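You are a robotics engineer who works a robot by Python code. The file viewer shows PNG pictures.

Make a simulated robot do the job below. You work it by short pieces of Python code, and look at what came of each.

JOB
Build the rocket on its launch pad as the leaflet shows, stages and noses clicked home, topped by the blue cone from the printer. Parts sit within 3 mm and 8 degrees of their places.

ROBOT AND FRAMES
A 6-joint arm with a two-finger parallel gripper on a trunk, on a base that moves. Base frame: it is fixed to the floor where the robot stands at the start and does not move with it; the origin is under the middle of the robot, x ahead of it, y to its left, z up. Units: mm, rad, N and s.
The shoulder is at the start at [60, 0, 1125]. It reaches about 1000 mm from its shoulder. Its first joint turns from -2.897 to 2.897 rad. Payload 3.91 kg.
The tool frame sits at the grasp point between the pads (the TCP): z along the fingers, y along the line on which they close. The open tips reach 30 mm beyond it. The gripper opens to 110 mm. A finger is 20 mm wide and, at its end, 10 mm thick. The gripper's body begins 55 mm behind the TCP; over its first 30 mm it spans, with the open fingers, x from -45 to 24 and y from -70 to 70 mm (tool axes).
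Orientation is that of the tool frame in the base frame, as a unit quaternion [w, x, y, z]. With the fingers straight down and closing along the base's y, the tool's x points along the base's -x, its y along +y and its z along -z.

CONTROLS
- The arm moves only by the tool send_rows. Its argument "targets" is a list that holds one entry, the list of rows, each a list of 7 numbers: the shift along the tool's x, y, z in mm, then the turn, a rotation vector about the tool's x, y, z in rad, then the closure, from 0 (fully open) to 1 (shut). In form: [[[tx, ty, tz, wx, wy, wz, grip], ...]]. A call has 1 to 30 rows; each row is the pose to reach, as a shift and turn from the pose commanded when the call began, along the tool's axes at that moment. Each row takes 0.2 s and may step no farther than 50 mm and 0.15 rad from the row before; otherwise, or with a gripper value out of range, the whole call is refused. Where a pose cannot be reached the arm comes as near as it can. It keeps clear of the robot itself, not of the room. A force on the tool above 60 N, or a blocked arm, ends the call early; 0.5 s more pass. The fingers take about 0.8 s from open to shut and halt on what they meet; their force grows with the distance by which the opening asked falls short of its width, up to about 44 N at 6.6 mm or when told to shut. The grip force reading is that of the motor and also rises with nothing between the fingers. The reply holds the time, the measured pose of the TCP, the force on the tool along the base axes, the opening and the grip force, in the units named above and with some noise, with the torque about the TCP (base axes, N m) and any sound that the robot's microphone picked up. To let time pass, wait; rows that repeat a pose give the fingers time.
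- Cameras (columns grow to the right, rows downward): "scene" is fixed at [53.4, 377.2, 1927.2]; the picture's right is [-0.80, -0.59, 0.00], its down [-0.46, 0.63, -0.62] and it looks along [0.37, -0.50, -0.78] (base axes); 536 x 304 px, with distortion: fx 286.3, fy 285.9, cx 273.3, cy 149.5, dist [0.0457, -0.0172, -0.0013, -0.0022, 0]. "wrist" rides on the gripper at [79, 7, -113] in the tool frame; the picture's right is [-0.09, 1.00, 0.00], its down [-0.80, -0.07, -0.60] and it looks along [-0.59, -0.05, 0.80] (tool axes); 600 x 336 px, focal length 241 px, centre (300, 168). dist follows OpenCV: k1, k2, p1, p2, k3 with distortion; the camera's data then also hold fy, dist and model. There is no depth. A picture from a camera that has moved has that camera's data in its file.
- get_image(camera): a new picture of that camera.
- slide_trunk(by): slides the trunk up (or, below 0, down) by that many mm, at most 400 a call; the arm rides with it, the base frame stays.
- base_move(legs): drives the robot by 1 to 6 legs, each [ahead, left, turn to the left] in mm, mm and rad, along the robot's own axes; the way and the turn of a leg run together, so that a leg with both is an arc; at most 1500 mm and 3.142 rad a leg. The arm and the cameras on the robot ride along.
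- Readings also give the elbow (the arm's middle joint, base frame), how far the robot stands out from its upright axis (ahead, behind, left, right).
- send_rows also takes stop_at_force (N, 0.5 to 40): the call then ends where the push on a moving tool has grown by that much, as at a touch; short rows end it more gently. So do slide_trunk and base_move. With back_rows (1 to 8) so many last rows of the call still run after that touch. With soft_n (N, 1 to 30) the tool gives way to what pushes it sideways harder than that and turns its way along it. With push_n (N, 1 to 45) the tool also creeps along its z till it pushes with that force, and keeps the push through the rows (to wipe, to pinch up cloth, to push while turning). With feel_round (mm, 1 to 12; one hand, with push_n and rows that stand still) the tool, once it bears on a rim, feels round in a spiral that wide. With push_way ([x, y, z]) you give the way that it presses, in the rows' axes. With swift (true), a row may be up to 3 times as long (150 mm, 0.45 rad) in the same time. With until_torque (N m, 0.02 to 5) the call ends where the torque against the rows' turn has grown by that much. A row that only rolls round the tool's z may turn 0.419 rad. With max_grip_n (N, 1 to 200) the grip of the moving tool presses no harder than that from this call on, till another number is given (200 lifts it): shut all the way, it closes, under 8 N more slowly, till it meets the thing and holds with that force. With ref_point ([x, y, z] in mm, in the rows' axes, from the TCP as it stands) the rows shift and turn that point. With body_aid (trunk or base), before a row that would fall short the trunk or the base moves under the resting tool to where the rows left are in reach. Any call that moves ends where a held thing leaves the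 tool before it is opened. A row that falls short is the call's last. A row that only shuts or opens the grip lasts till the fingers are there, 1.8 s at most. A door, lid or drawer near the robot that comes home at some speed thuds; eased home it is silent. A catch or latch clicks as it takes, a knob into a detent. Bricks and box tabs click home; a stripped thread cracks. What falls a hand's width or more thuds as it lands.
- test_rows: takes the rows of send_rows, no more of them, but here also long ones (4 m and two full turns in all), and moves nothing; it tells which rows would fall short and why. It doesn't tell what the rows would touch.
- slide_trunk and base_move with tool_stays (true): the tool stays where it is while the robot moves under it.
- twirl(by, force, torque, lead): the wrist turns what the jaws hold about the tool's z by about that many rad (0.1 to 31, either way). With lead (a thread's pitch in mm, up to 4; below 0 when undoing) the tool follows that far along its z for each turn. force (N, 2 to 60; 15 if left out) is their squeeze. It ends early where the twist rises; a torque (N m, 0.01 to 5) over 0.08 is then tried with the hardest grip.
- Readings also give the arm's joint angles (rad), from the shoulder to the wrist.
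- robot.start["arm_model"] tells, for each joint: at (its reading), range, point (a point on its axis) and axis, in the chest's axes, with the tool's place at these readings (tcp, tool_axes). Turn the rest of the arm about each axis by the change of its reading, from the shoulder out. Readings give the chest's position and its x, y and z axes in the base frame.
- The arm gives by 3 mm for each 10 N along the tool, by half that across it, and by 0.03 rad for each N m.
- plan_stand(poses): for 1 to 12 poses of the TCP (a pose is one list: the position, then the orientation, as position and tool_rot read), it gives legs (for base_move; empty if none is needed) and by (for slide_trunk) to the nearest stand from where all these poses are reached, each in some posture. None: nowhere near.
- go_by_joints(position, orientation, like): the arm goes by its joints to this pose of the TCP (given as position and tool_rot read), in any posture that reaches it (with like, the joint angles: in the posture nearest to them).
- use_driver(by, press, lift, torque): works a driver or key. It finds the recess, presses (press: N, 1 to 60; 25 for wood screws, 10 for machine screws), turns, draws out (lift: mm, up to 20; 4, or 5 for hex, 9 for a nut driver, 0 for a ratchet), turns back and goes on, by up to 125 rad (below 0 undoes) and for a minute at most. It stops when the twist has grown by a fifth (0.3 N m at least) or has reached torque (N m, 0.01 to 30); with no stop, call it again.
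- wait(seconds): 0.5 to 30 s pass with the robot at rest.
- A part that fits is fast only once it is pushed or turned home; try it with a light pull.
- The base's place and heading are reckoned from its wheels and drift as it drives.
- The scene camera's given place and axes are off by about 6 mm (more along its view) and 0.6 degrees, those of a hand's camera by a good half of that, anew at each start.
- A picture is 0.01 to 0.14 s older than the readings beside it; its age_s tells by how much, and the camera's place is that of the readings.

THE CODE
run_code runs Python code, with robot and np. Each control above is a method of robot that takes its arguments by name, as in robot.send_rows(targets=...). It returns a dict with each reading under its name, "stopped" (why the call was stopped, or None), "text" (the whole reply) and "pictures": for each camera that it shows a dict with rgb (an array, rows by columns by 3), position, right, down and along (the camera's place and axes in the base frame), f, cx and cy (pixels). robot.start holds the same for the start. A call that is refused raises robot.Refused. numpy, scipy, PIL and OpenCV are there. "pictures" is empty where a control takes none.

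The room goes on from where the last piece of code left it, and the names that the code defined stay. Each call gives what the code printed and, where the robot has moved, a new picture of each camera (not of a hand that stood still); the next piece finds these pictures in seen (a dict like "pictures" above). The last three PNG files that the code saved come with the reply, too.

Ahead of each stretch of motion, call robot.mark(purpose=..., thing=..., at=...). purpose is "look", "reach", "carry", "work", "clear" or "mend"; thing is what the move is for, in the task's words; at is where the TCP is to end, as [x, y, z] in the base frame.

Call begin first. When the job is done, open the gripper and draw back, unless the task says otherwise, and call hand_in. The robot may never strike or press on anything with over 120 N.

Request:
begin()

```text
The code runs in /workdir/runs/start0.
t: 0.0
position: [192.1, 301.2, 1218.1]
tool_rot: [0.0, -0.001, 1.0, 0.001]
force: [-0.7, -0.5, 1.2]
torque: [0.01, 0.0, -0.02]
finger_gap: 110.0
grasp_force: 0.0
joint angles: [-1.351, 0.079, 0.0, 1.731, 0.002, 1.33, 1.349]
elbow: [58.6, -16.3, 1555.0]
trunk travel left (down, up): [-540.0, 0.0]
robot x, y, heading: [1.1, -0.7, -0.001]
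stands out: [280.0, 280.0, 371.0, 280.0]
chest position: [-0.3, 0.8, 1124.1]
chest axes: [[1.0, 0.0, 0.0003], [0.0, 1.0, -0.0006], [-0.0003, 0.0006, 1.0]]
at 0 s; pictures: scene, wrist
```

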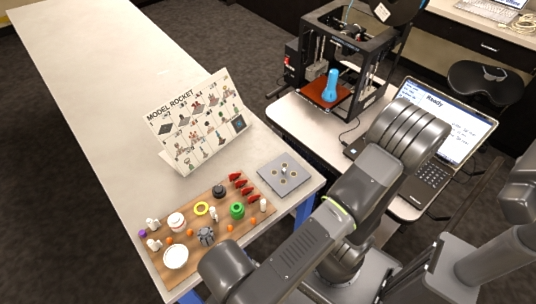

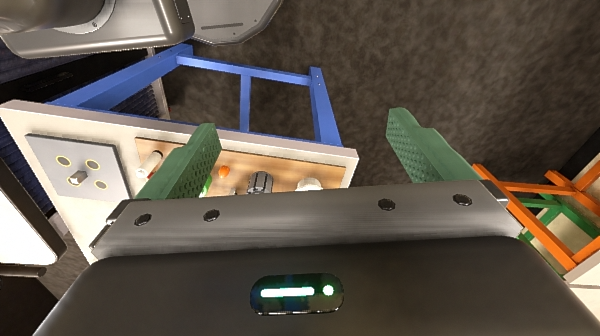

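```python
import cv2, json
from PIL import Image
print(robot.start.keys())
for k,v in robot.start.items():
    if k not in('pictures','text'): print(k,v)
for k,p in robot.start['pictures'].items():
    print(k,{a:b for a,b in p.items() if a!='rgb'})
def save(img,name,s=1,box=None):
    if box is not None:
        img=img[box[1]:box[3],box[0]:box[2]]
    im=cv2.resize(np.ascontiguousarray(img),None,fx=s,fy=s,interpolation=cv2.INTER_CUBIC)
    Image.fromarray(im).save(name)
sc=robot.start['pictures']['scene']
save(sc['rgb'],'a.png',3)
save(sc['rgb'],'b.png',9,(135,60,260,185))
save(sc['rgb'],'c.png',7,(130,140,330,295))
```

```text
dict_keys(['stopped', 'text', 't', 'position', 'tool_rot', 'force', 'torque', 'finger_gap', 'grasp_force', 'joint angles', 'elbow', 'trunk travel left (down, up)', 'robot x, y, heading', 'stands out', 'chest position', 'chest axes', 'pictures', 'arm_model'])
stopped None
t 0.0
position [192.1, 301.2, 1218.1]
tool_rot [0.0, -0.001, 1.0, 0.001]
force [-0.7, -0.5, 1.2]
torque [0.01, 0.0, -0.02]
finger_gap 110.0
grasp_force 0.0
joint angles [-1.351, 0.079, 0.0, 1.731, 0.002, 1.33, 1.349]
elbow [58.6, -16.3, 1555.0]
trunk travel left (down, up) [-540.0, 0.0]
robot x, y, heading [1.1, -0.7, -0.001]
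stands out [280.0, 280.0, 371.0, 280.0]
chest position [-0.3, 0.8, 1124.1]
chest axes [[1.0, 0.0, 0.0003], [0.0, 1.0, -0.0006], [-0.0003, 0.0006, 1.0]]
arm_model {'at': [-1.35158, 0.07924, 0.0, 1.73102, 0.00192, 1.32942, 1.35001], 'range': [[-2.86234, 2.86234], [-1.46608, 2.05949], [0.0, 0.0], [0.03491, 2.6529], [-2.86234, 2.86234], [-2.00713, 2.00713], [-3.00197, 3.00197]], 'point': [[60.3, -0.6, -179.9], [60.3, -0.7, 0.1], [62.6, 9.2, 128.7], [57.0, -16.4, 432.7], [78.7, 81.3, 356.9], [194.0, 299.2, 298.8], [193.9, 299.5, 228.8]], 'axis': [[-0.0003, 0.0006, -1.0], [-0.9761, 0.2175, 0.0004], [0.0, 0.0, 0.0], [-0.9761, 0.2175, 0.0004], [0.2112, 0.9484, -0.2365], [-0.976, 0.2179, 0.0023], [-0.0016, 0.0031, -1.0]], 'slides': [False, False, False, False, False, False, False], 'tcp': [193.6, 299.9, 93.8], 'tool_axes': [[-1.0, -0.0011, 0.0016], [-0.0011, 1.0, 0.0031], [-0.0016, 0.0031, -1.0]]}
scene {'position': array([  53.4,  377.2, 1927.2]), 'right': array([-0.8049, -0.5935,  0.    ]), 'down': array([-0.4648,  0.6304, -0.6217]), 'along': array([ 0.369 , -0.5004, -0.7832]), 'f': 286.3, 'cx': 273.3, 'cy': 149.5, 'fy': 285.9, 'dist': array([ 0.0457, -0.0172, -0.0013, -0.0022,  0.    ]), 'model': 'radial', 'age_s': 0.045}
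wrist {'position': array([ 114.4,  308.7, 1331.5]), 'right': array([0.0884, 0.9961, 0.0027]), 'down': array([ 0.8014, -0.0726,  0.5937]), 'along': array([ 0.5916, -0.0503, -0.8046]), 'f': 241.4, 'cx': 300.0, 'cy': 168.0, 'age_s': 0.044}
at 0 s; pictures: a.png, b.png, c.png
```

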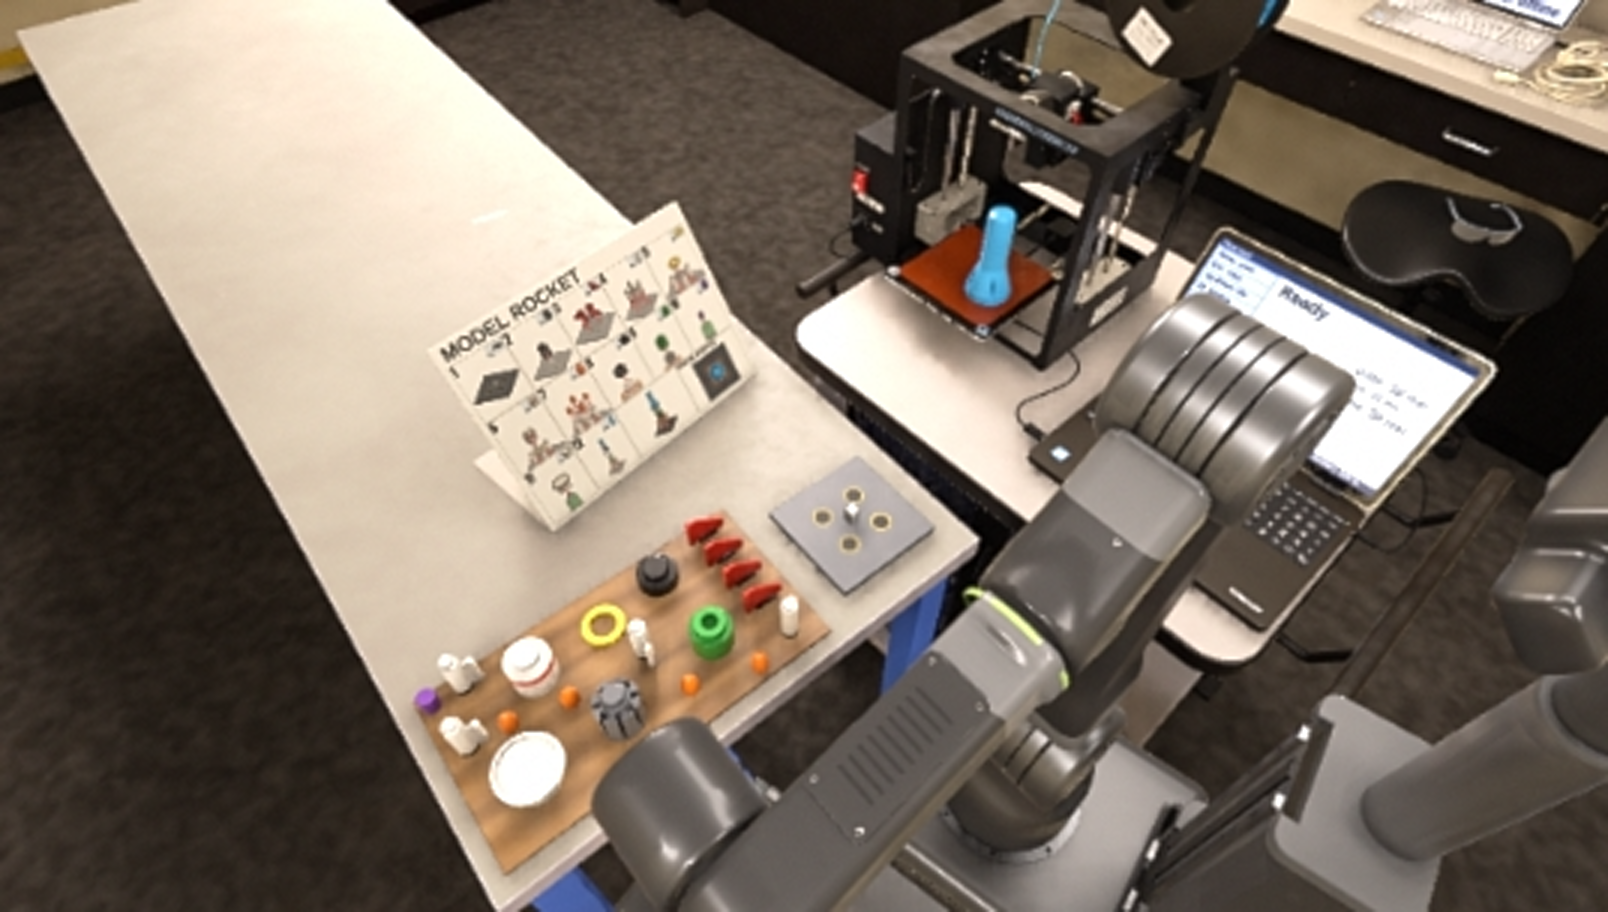

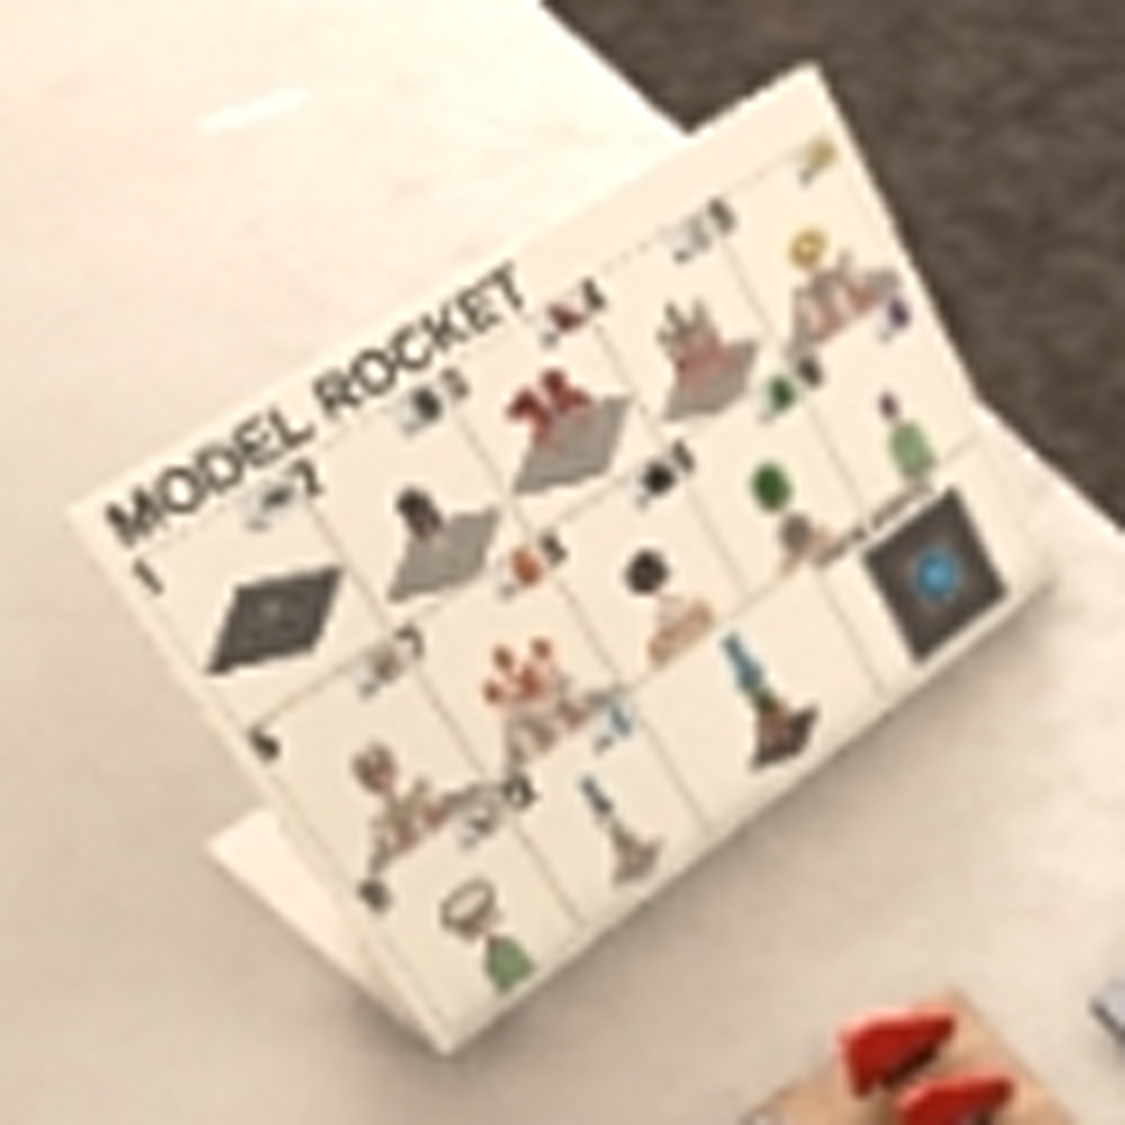

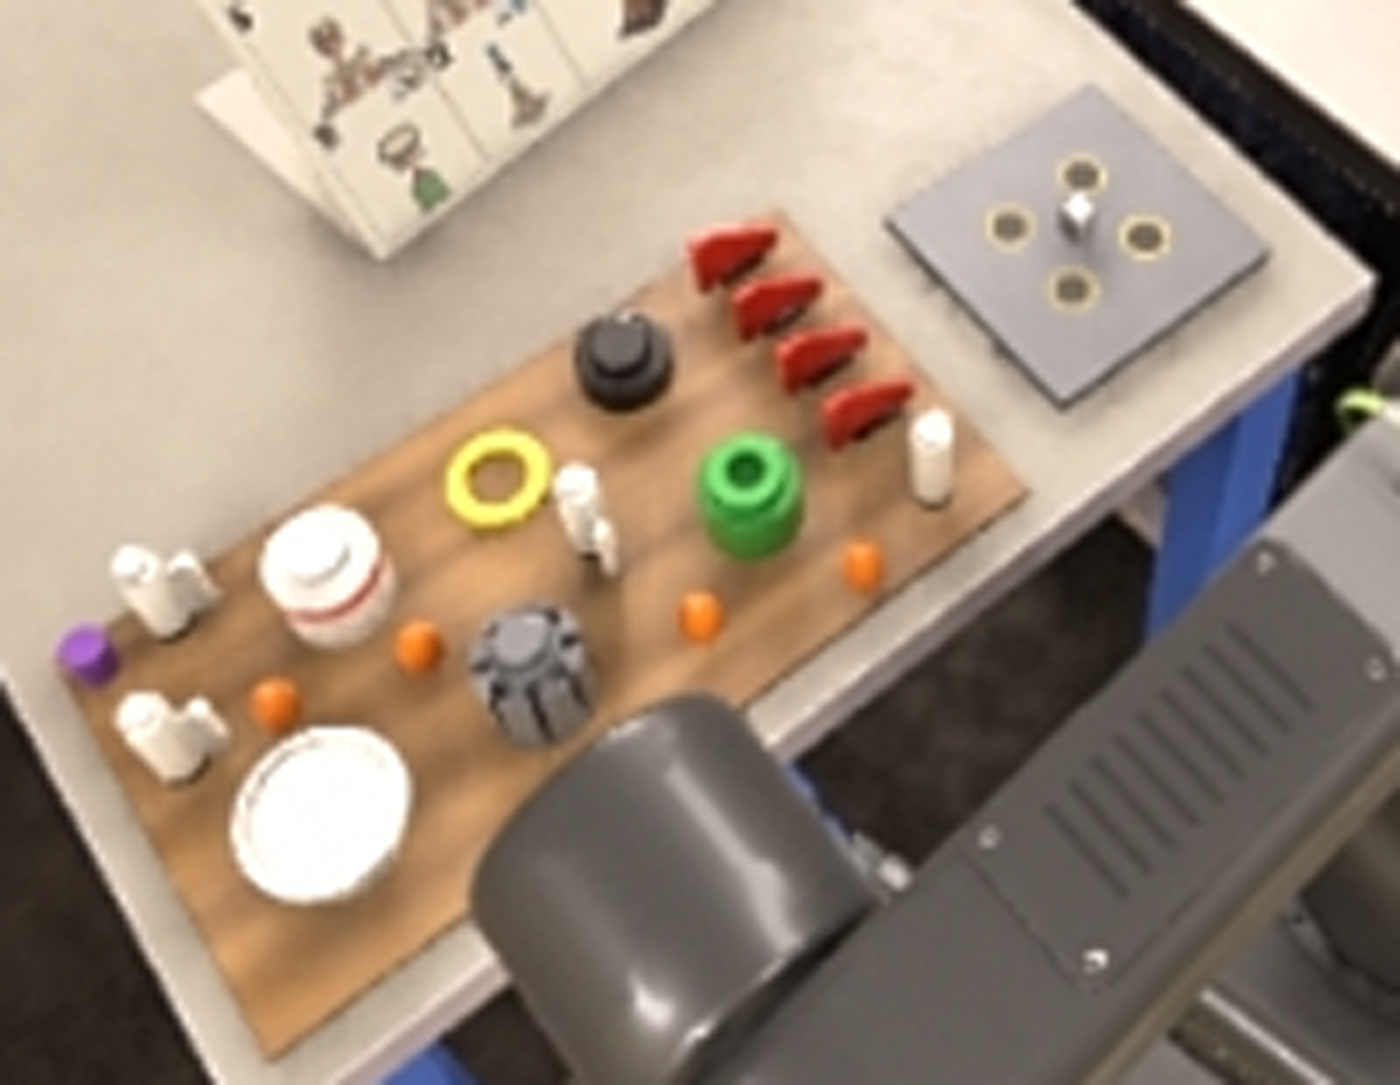

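```python
from scipy.spatial.transform import Rotation as Rot
from scipy.optimize import least_squares
import time
def avg(cam,n=8):
    L=[robot.get_image(camera=cam)['pictures'][cam] for i in range(n)]
    p=dict(L[-1]); p['rgb']=np.clip(np.mean([l['rgb'].astype(float) for l in L],0)+.5,0,255).astype(np.uint8)
    for k in('position','right','down','along'): p[k]=np.mean([l[k] for l in L],0)
    return p
def Kd(p):
    K=np.array([[p['f'],0,p['cx']],[0,p.get('fy',p['f']),p['cy']],[0,0,1.]]);return K,np.array(p.get('dist',np.zeros(5)),float)
def CR(p): return np.array([p['right'],p['down'],p['along']],float)
def ray(p,u,v):
    K,d=Kd(p); x=cv2.undistortPoints(np.array([[[u,v]]],float),K,d)[0,0]
    r=CR(p).T@np.array([x[0],x[1],1.]); return np.array(p['position'],float),r/np.linalg.norm(r)
def onz(p,u,v,z):
    o,r=ray(p,u,v); return o+r*(z-o[2])/r[2]
def proj(p,X):
    X=np.atleast_2d(np.array(X,float)); K,d=Kd(p)
    c=(X-p['position'])@CR(p).T
    return cv2.projectPoints(c,np.zeros(3),np.zeros(3),K,d)[0][:,0]
def tri(*obs):
    A=np.zeros((3,3));b=np.zeros(3);rs=[]
    for p,u,v in obs:
        o,r=ray(p,u,v);M=np.eye(3)-np.outer(r,r);A+=M;b+=M@o;rs.append((o,M))
    X=np.linalg.solve(A,b);return X,[round(float(np.linalg.norm(M@(X-o))),2) for o,M in rs]
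np.set_printoptions(precision=2,suppress=True,linewidth=150)
def zoom(p,name,box,s,step=10,marks=None):
    img=p['rgb'] if isinstance(p,dict) else p
    im=cv2.resize(np.ascontiguousarray(img[box[1]:box[3],box[0]:box[2]]),None,fx=s,fy=s,interpolation=cv2.INTER_CUBIC)
    f=lambda u,v:(int(round((u-box[0]+.5)*s-.5)),int(round((v-box[1]+.5)*s-.5)))
    if step:
        for u in range(-(-box[0]//step)*step,box[2],step):
            x=f(u,0)[0]; cv2.line(im,(x,0),(x,8),(0,255,255),1); cv2.putText(im,str(u),(x-12,20),0,.4,(0,255,255),1)
            for v in range(-(-box[1]//step)*step,box[3],step): cv2.circle(im,f(u,v),1,(0,255,255),-1)
        for v in range(-(-box[1]//step)*step,box[3],step):
            y=f(0,v)[1]; cv2.line(im,(0,y),(8,y),(0,255,255),1); cv2.putText(im,str(v),(10,y+4),0,.4,(0,255,255),1)
    if marks is not None:
        for u,v in marks: cv2.circle(im,f(u,v),1,(255,0,255),-1)
    Image.fromarray(im).save(name)
S0=avg('scene',16); W0=avg('wrist',8)
zoom(S0,'a.png',(220,135,335,215),12)
zoom(W0,'b.png',(0,90,200,230),7)
zoom(S0,'c.png',(260,0,500,220),6)
print(robot.get_image(camera='scene')['text'])
```

```text
taken
at 0 s; pictures: a.png, b.png, c.png
```

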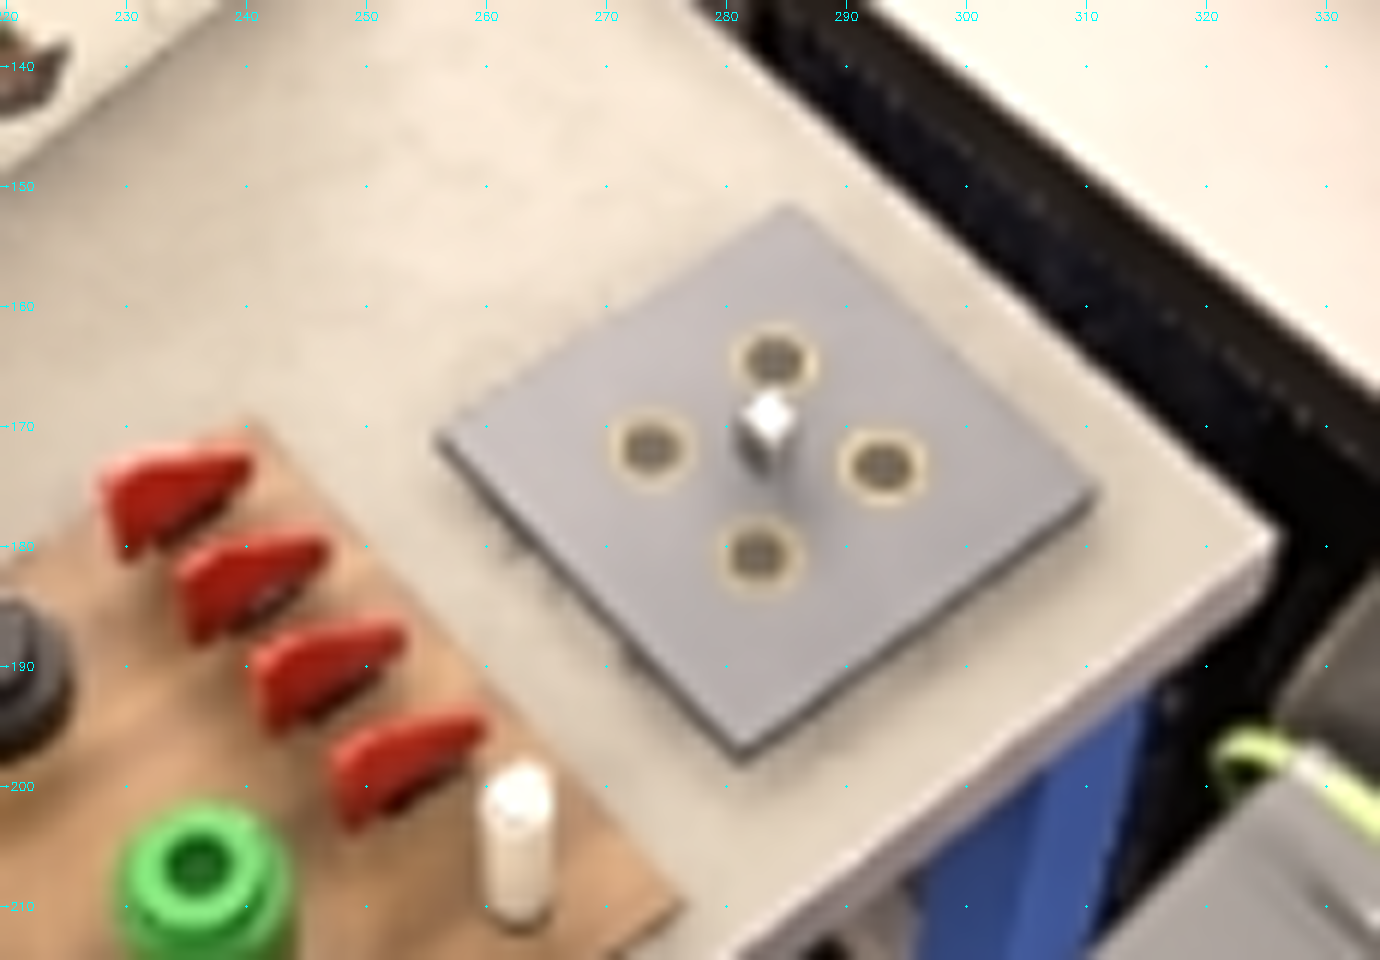

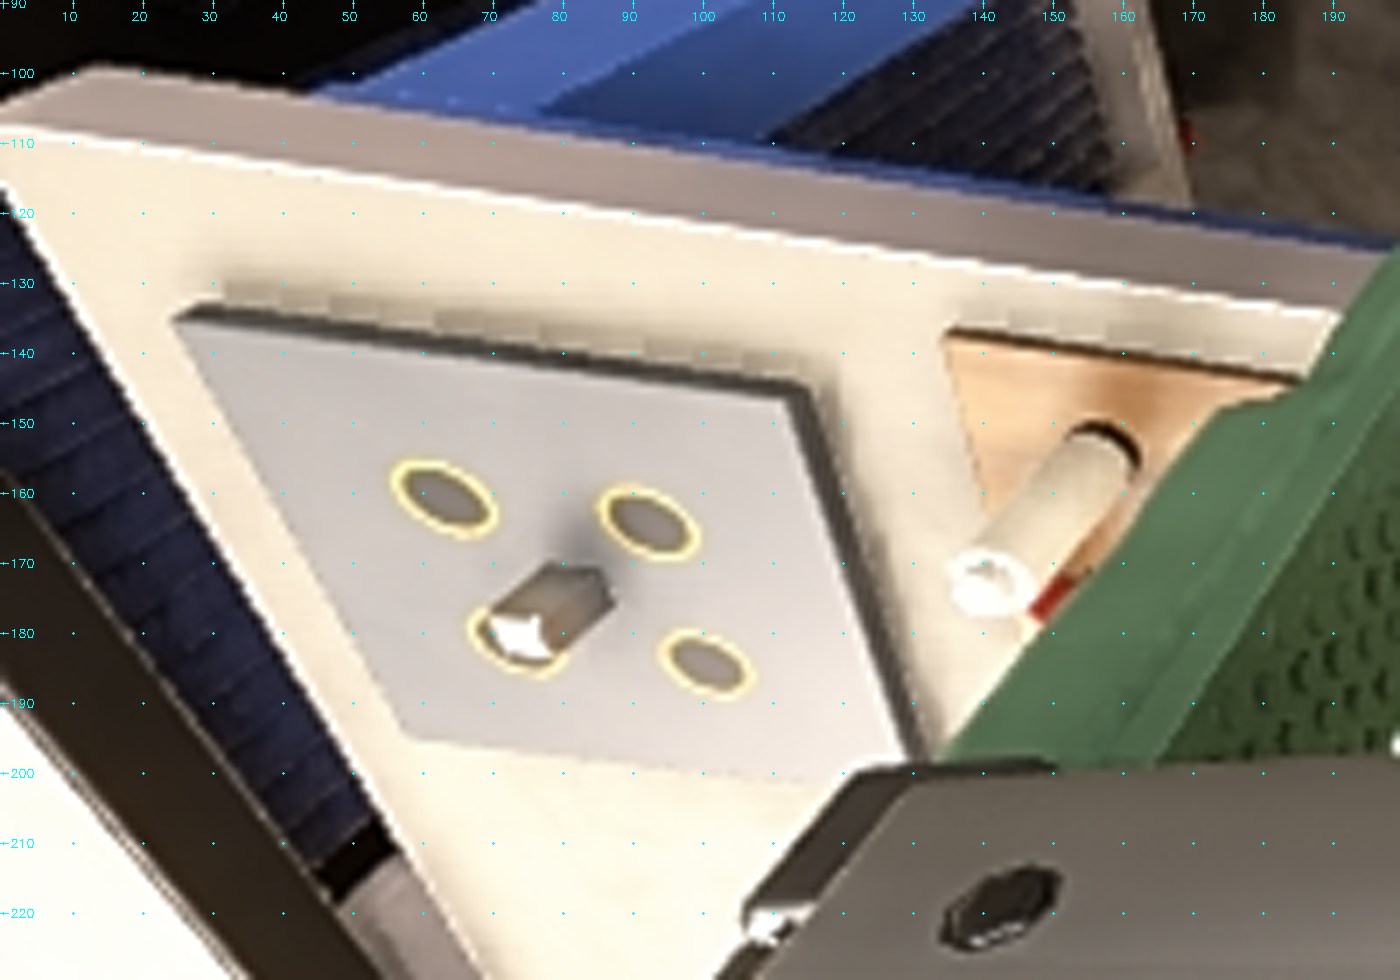

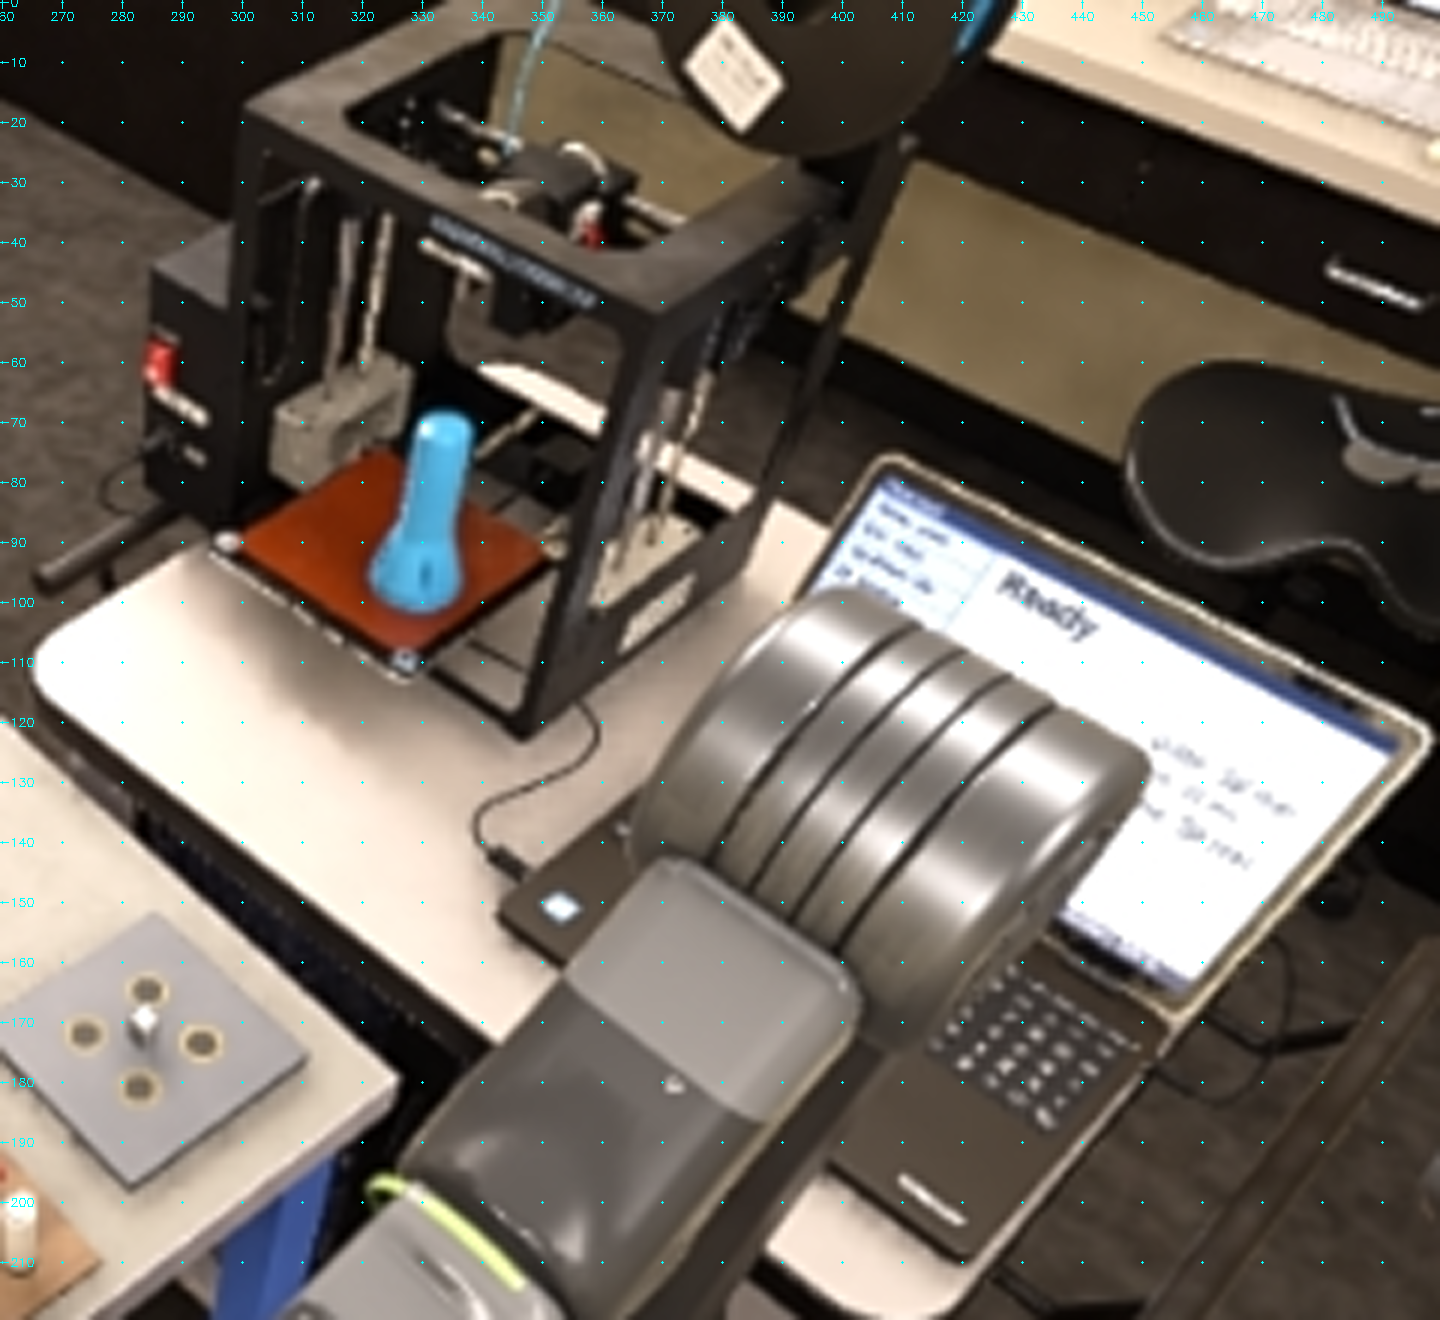

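```python
prs={'c_near_right':((310.8,175.3),(24.5,135)),'c_near_left':((281.2,197),(112,146.5)),'c_far_right':((285,151.3),(57.5,195)),
'ring_nr':((293.1,173.4),(63,160.8)),'ring_nl':((282.7,180.7),(92.3,164)),'ring_fl':((273.6,171.9),(100.5,184.5)),'pegtop':((283.6,169),(73.7,180.6)),'board':((276.3,209.8),(134.5,137.5)),'boost':((262.6,200.5),(141,172.5))}
for k,(a,b) in prs.items(): print(k,*tri((S0,*a),(W0,*b)))
zoom(S0,'a.png',(130,165,285,295),9)
zoom(W0,'b.png',(190,130,370,210),8)
```

```text
c_near_right [ 312.56 -263.41  898.83] [12.41, 12.41]
c_near_left [ 358.47 -110.29  888.01] [11.74, 11.74]
c_far_right [ 477.22 -311.11  894.81] [14.13, 14.13]
ring_nr [ 380.42 -230.    896.01] [12.34, 12.34]
ring_nl [ 397.74 -177.35  889.76] [12.26, 12.26]
ring_fl [ 455.43 -191.08  891.03] [12.49, 12.49]
pegtop [ 418.5  -212.02  919.23] [12.2, 12.2]
board [342.17 -53.19 885.86] [11.23, 11.23]
boost [392.55 -32.24 941.86] [11.11, 11.11]
at 0 s; pictures: a.png, b.png
```

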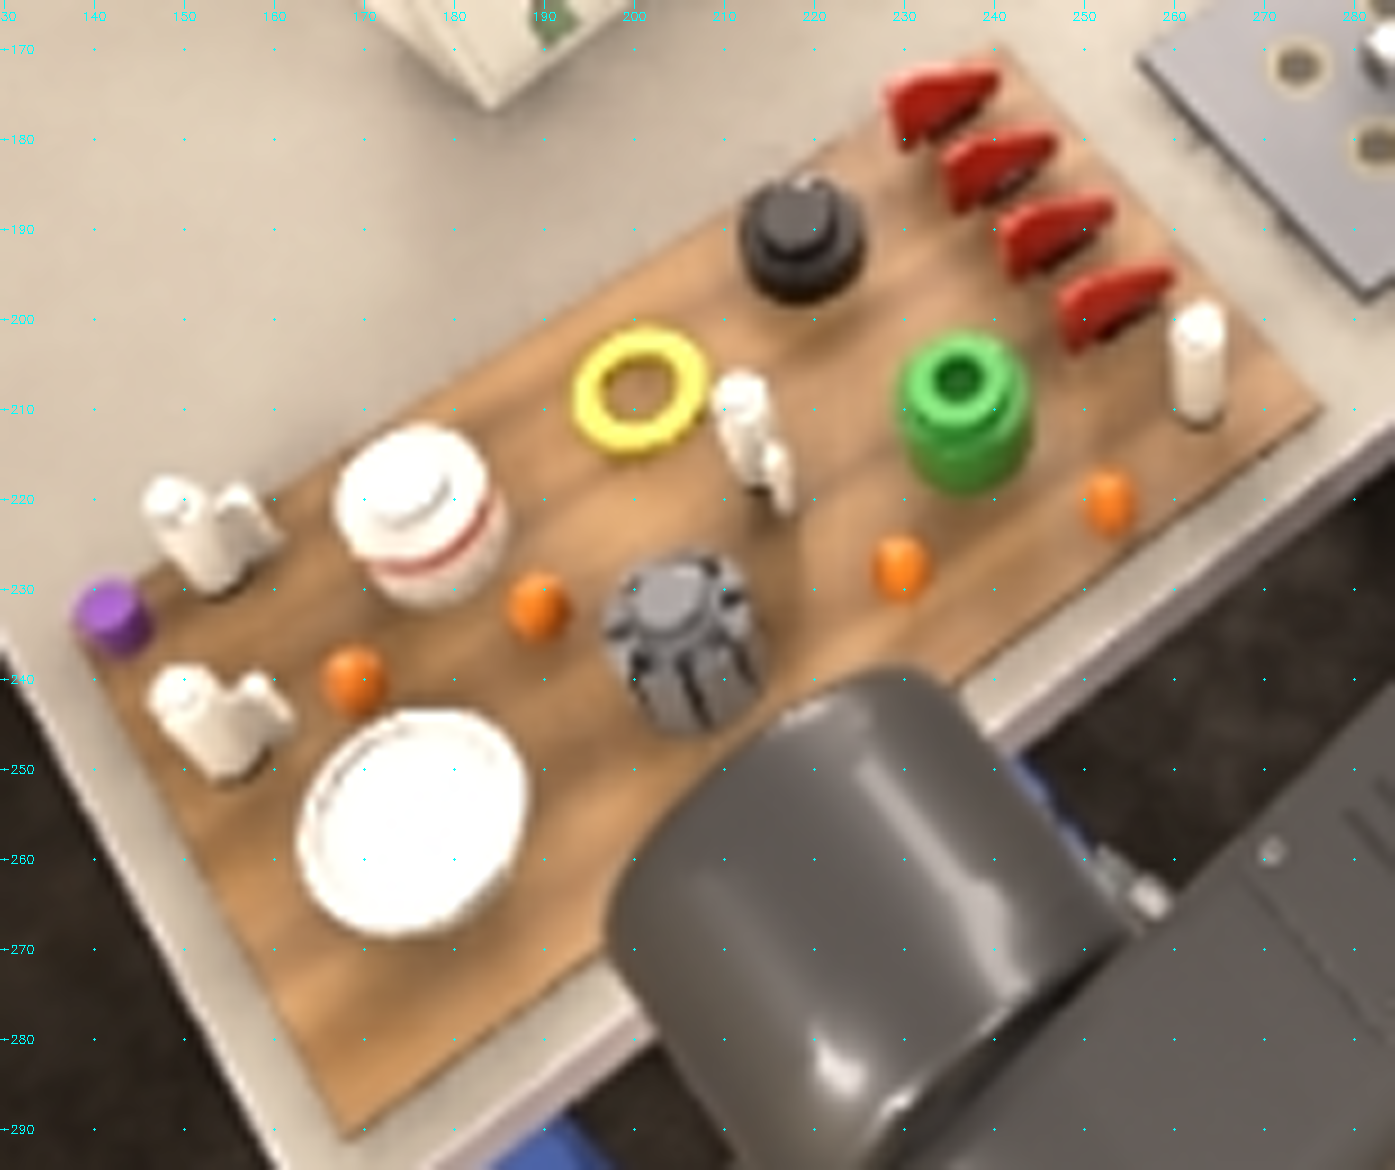

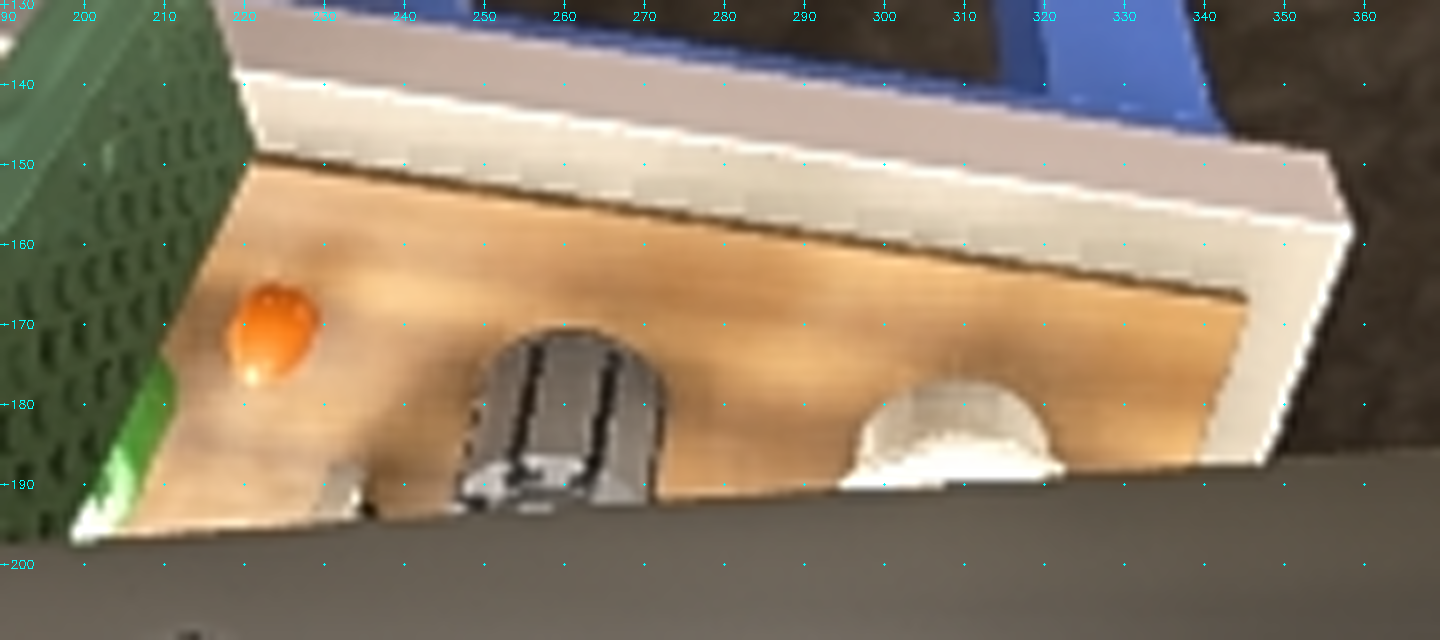

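```python
ZT=880
for k,uv in dict(bl=(184,177),br=(251,125),back_l=(158,154),tab_nr=(326,179),tab_nl=(166,303),board_fr=(241,169.5),board_nr=(276.3,209.8),board_nl=(168,291),board_fl=(138,234)).items(): print(k,onz(S0,*uv,ZT))
bl=onz(S0,184,177,ZT);br=onz(S0,251,125,ZT)
e=(br-bl)/np.linalg.norm(br-bl)
for nm,uv,b in(('tl',(142.7,116.5),bl),('tr',(225,67),br)):
    o,r=ray(S0,*uv); t=((b-o)@e)/(r@e); print(nm,o+t*r)
for k,uv in dict(grey=(207,240),green=(237,213),black=(218.5,192.5),ring=(200.5,208),white=(178,226),purple=(142.5,234),cup=(179,262),b1=(263,209.5),b2=(213.5,217),b3=(153.5,228),b4=(155,249),n1=(253,221),n2=(229.5,228.5),n3=(189.5,233),n4=(169,241)).items(): print(k,onz(S0,*uv,ZT+5))
for z in (850,900,950): print('cone',onz(S0,329,96,z))
print(tri((S0,168,291),(W0,345,167)))
```

```text
bl [766.56  58.97 880.  ]
br [ 729.6  -351.81  880.  ]
back_l [955.    42.25 880.  ]
tab_nr [ 267.15 -295.84  880.  ]
tab_nl [448.28 425.54 880.  ]
board_fr [ 594.56 -116.18  880.  ]
board_nr [354.19 -51.06 880.  ]
board_nl [470.83 398.36 880.  ]
board_fl [713.43 333.81 880.  ]
tl [ 904.67   46.54 1154.24]
tr [ 864.98 -364.   1156.33]
grey [487.45 200.73 885.  ]
green [469.48  53.79 885.  ]
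black [591.77  29.21 885.  ]
ring [600.65 122.91 885.  ]
white [614.92 226.31 885.  ]
purple [696.9  324.35 885.  ]
cup [510.5  314.36 885.  ]
b1 [396.14 -18.72 885.  ]
b2 [532.1  120.51 885.  ]
b3 [683.06 285.51 885.  ]
b4 [614.73 333.67 885.  ]
n1 [397.53  42.63 885.  ]
n2 [450.36 118.82 885.  ]
n3 [559.27 219.93 885.  ]
n4 [597.14 284.89 885.  ]
cone [ 536.76 -806.47  850.  ]
cone [ 514.33 -751.53  900.  ]
cone [ 491.89 -696.59  950.  ]
(array([495.32, 396.98, 821.65]), [2.81, 2.81])
at 0 s; pictures: none, as the robot has not moved
```

```python
from scipy.spatial.transform import Slerp
R0=Rot.from_matrix(np.diag([-1.,1,-1]))
def ori(yaw=0,tilt=0): return Rot.from_euler('z',yaw,degrees=True)*Rot.from_euler('y',-tilt,degrees=True)*R0
def q2R(q): return Rot.from_quat([q[1],q[2],q[3],q[0]])
def R2q(R): q=R.as_quat(); return [q[3],q[0],q[1],q[2]]
ST={'r':robot.start,'g':0.}
def cur(): r=ST['r']; return np.array(r['position'],float),q2R(r['tool_rot'])
def yawof(R): x=R.apply([-1,0,0]); return np.degrees(np.arctan2(x[1],x[0]))
def show(r):
    R=q2R(r['tool_rot'])
    print('t',r['t'],'p',r['position'],'yaw %.1f'%yawof(R),'z',np.round(R.apply([0,0,1]),3).tolist(),'F',r['force'],'T',r['torque'],'gap',r['finger_gap'],r['grasp_force'],'stop',r['stopped'],{k:v for k,v in r.items() if 'sound' in k or 'hear' in k})
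def gap2g(gap): return float(np.clip(1-gap/110,0,1))
def plan(wps,v=42,w=0.13,ease=True,hold=0,blend=25):
    p0,Rc=cur(); P=[p0];Rs=[Rc];G=[ST['g']]
    for wp in wps:
        P.append(np.array(wp[0],float)); Rs.append(wp[1] if len(wp)>1 and wp[1] is not None else Rs[-1]); G.append(wp[2] if len(wp)>2 and wp[2] is not None else G[-1])
    L=[max(np.linalg.norm(P[i+1]-P[i])/v,(Rs[i].inv()*Rs[i+1]).magnitude()/w,1e-3) for i in range(len(P)-1)]
    s=np.r_[0,np.cumsum(L)]; T=s[-1]
    if ease and T>1.5:
        n=int(np.ceil(T+1.6)); sp=np.minimum(1,np.minimum((np.arange(n)+1)/2.5,(n-np.arange(n))/2.5))
        while sp.sum()<T: n+=1; sp=np.minimum(1,np.minimum((np.arange(n)+1)/2.5,(n-np.arange(n))/2.5))
        ts=np.cumsum(sp)/sp.sum()*T
    else:
        n=int(np.ceil(T-1e-6)); ts=(np.arange(n)+1)/n*T
    ts=np.minimum(ts,T); sl=Slerp(s,Rot.concatenate(Rs)); P=np.array(P)
    out=[(np.array([np.interp(t,s,P[:,k]) for k in range(3)]),sl(t),float(np.interp(t,s,G))) for t in ts]
    return out+[out[-1]]*hold
def torows(poses,base=None):
    p0,Rc=base if base is not None else cur()
    return [[*map(float,Rc.inv().apply(p-p0)),*map(float,(Rc.inv()*R).as_rotvec()),float(g)] for p,R,g in poses]
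def send(rows,quiet=False,**kw):
    r=robot.send_rows(targets=[rows],**kw); ST['r']=r; ST['g']=rows[-1][6]
    if not quiet: show(r)
    return r
def go(wps,v=42,w=0.13,hold=0,ease=True,**kw):
    poses=plan(wps,v,w,ease,hold); base=None
    while poses:
        ch,poses=poses[:30],poses[30:]
        r=send(torows(ch,base),**kw); base=ch[-1][:2]
        if r['stopped']: print(r['text']); break
    return r
def test(wps):
    poses=[(np.array(w[0],float),w[1],0) for w in wps]
    print(robot.test_rows(targets=[torows(poses)])['text'])
W=robot.start['pictures']['wrist']; p0,Rc=cur()
CAMP=Rc.inv().apply(W['position']-p0); CAMR=Rc.inv().as_matrix()@CR(W).T
print(CAMP,CAMR.T)
r=robot.get_image(camera='wrist'); print(r.keys())
A=([440,170,1150],ori(-10,0))
Rl=ori(-5,42); B=(np.array([515,-124,1165])-Rl.apply(CAMP),Rl); print(B[0])
test([A,B])
```

```text
[  77.68    7.88 -113.38] [[-0.09  1.   -0.  ]
 [-0.8  -0.07 -0.59]
 [-0.59 -0.05  0.8 ]]
dict_keys(['stopped', 'text', 'taken', 'pictures'])
[ 647.4  -143.5  1132.72]
every row is in reach
at 0 s; pictures: scene, wrist
```

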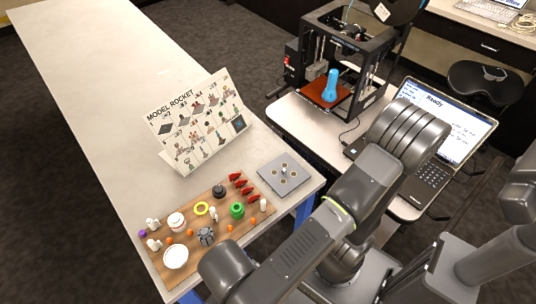

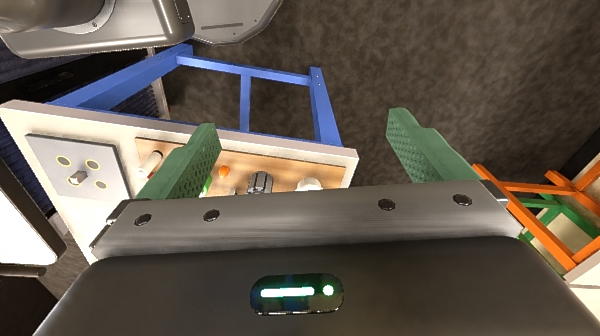

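```python
L=[robot.get_image(camera='wrist')['pictures']['wrist'] for i in range(6)]
for l in L: print(l['position'],np.round(l['along'],4).tolist())
robot.mark(purpose='look',thing='parts board, on the way to the leaflet',at=A[0])
r=go([A])
W1=avg('wrist',6); S1=avg('scene',8)
save(W1['rgb'][::-1,::-1],'a.png',3,(60,100,540,336))
print(r['text'])
```

```text
[ 114.4  308.7 1331.5] [0.5916, -0.0503, -0.8046]
[ 114.4  308.7 1331.5] [0.5916, -0.0503, -0.8046]
[ 114.4  308.7 1331.5] [0.5916, -0.0503, -0.8046]
[ 114.4  308.7 1331.5] [0.5916, -0.0503, -0.8046]
[ 114.4  308.7 1331.5] [0.5916, -0.0503, -0.8046]
[ 114.4  308.7 1331.5] [0.5916, -0.0503, -0.8046]
t 2.8 p [440.9, 170.8, 1150.3] yaw -9.8 z [-0.006, 0.001, -1.0] F [-0.3, -0.6, 0.1] T [0.0, 0.01, -0.01] gap 110.0 0.0 stop None {}
t: 2.8
position: [440.9, 170.8, 1150.3]
tool_rot: [-0.003, 0.085, 0.996, 0.0]
force: [-0.3, -0.6, 0.1]
torque: [0.0, 0.01, -0.01]
finger_gap: 110.0
grasp_force: 0.0
joint angles: [-0.576, 0.354, 0.0, 1.628, 0.003, 1.161, 0.747]
elbow: [146.4, 55.2, 1546.4]
joints allow a turn about the tool's z of: [2.269, -3.665]
trunk travel left (down, up): [-540.0, 0.0]
robot x, y, heading: [1.1, -0.7, -0.001]
stands out: [491.0, 280.0, 280.0, 280.0]
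chest position: [1.6, 0.8, 1125.3]
chest axes: [[1.0, 0.0, -0.0006], [0.0, 1.0, -0.0006], [0.0006, 0.0006, 1.0]]
at 3 s; pictures: scene, wrist, a.png
```

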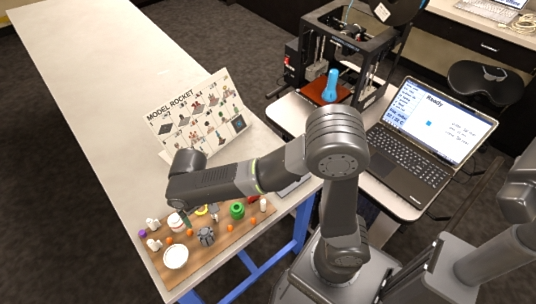

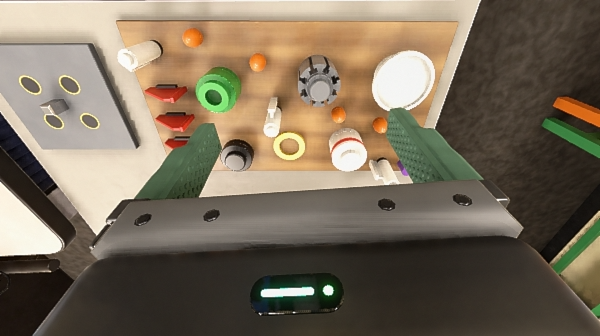

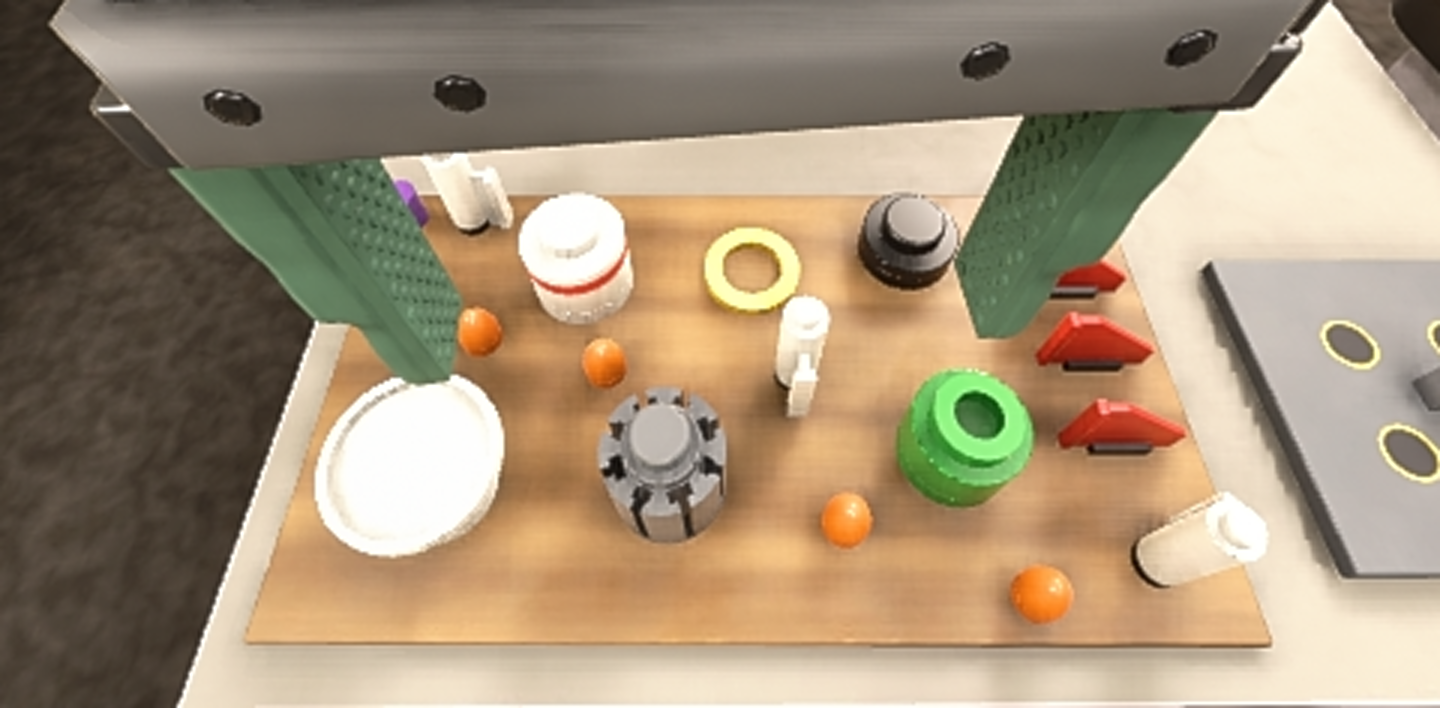

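```python
p0,Rc=cur(); print(Rc.inv().apply(W1['position']-p0)); print((Rc.inv().as_matrix()@CR(W1).T).T.round(4).tolist(), CAMR.T.round(4).tolist())
zoom(W1,'a.png',(0,10,230,180),6)
zoom(W1,'b.png',(230,10,470,190),6)
zoom(S1,'c.png',(385,70,505,180),9,step=0)
```

```text
[  78.18    7.52 -112.64]
[[-0.0892, 0.996, 0.0003], [-0.8008, -0.0715, -0.5947], [-0.5922, -0.0533, 0.804]] [[-0.0904, 0.9959, -0.0007], [-0.8013, -0.073, -0.5938], [-0.5915, -0.0531, 0.8045]]
at 3 s; pictures: a.png, b.png, c.png
```

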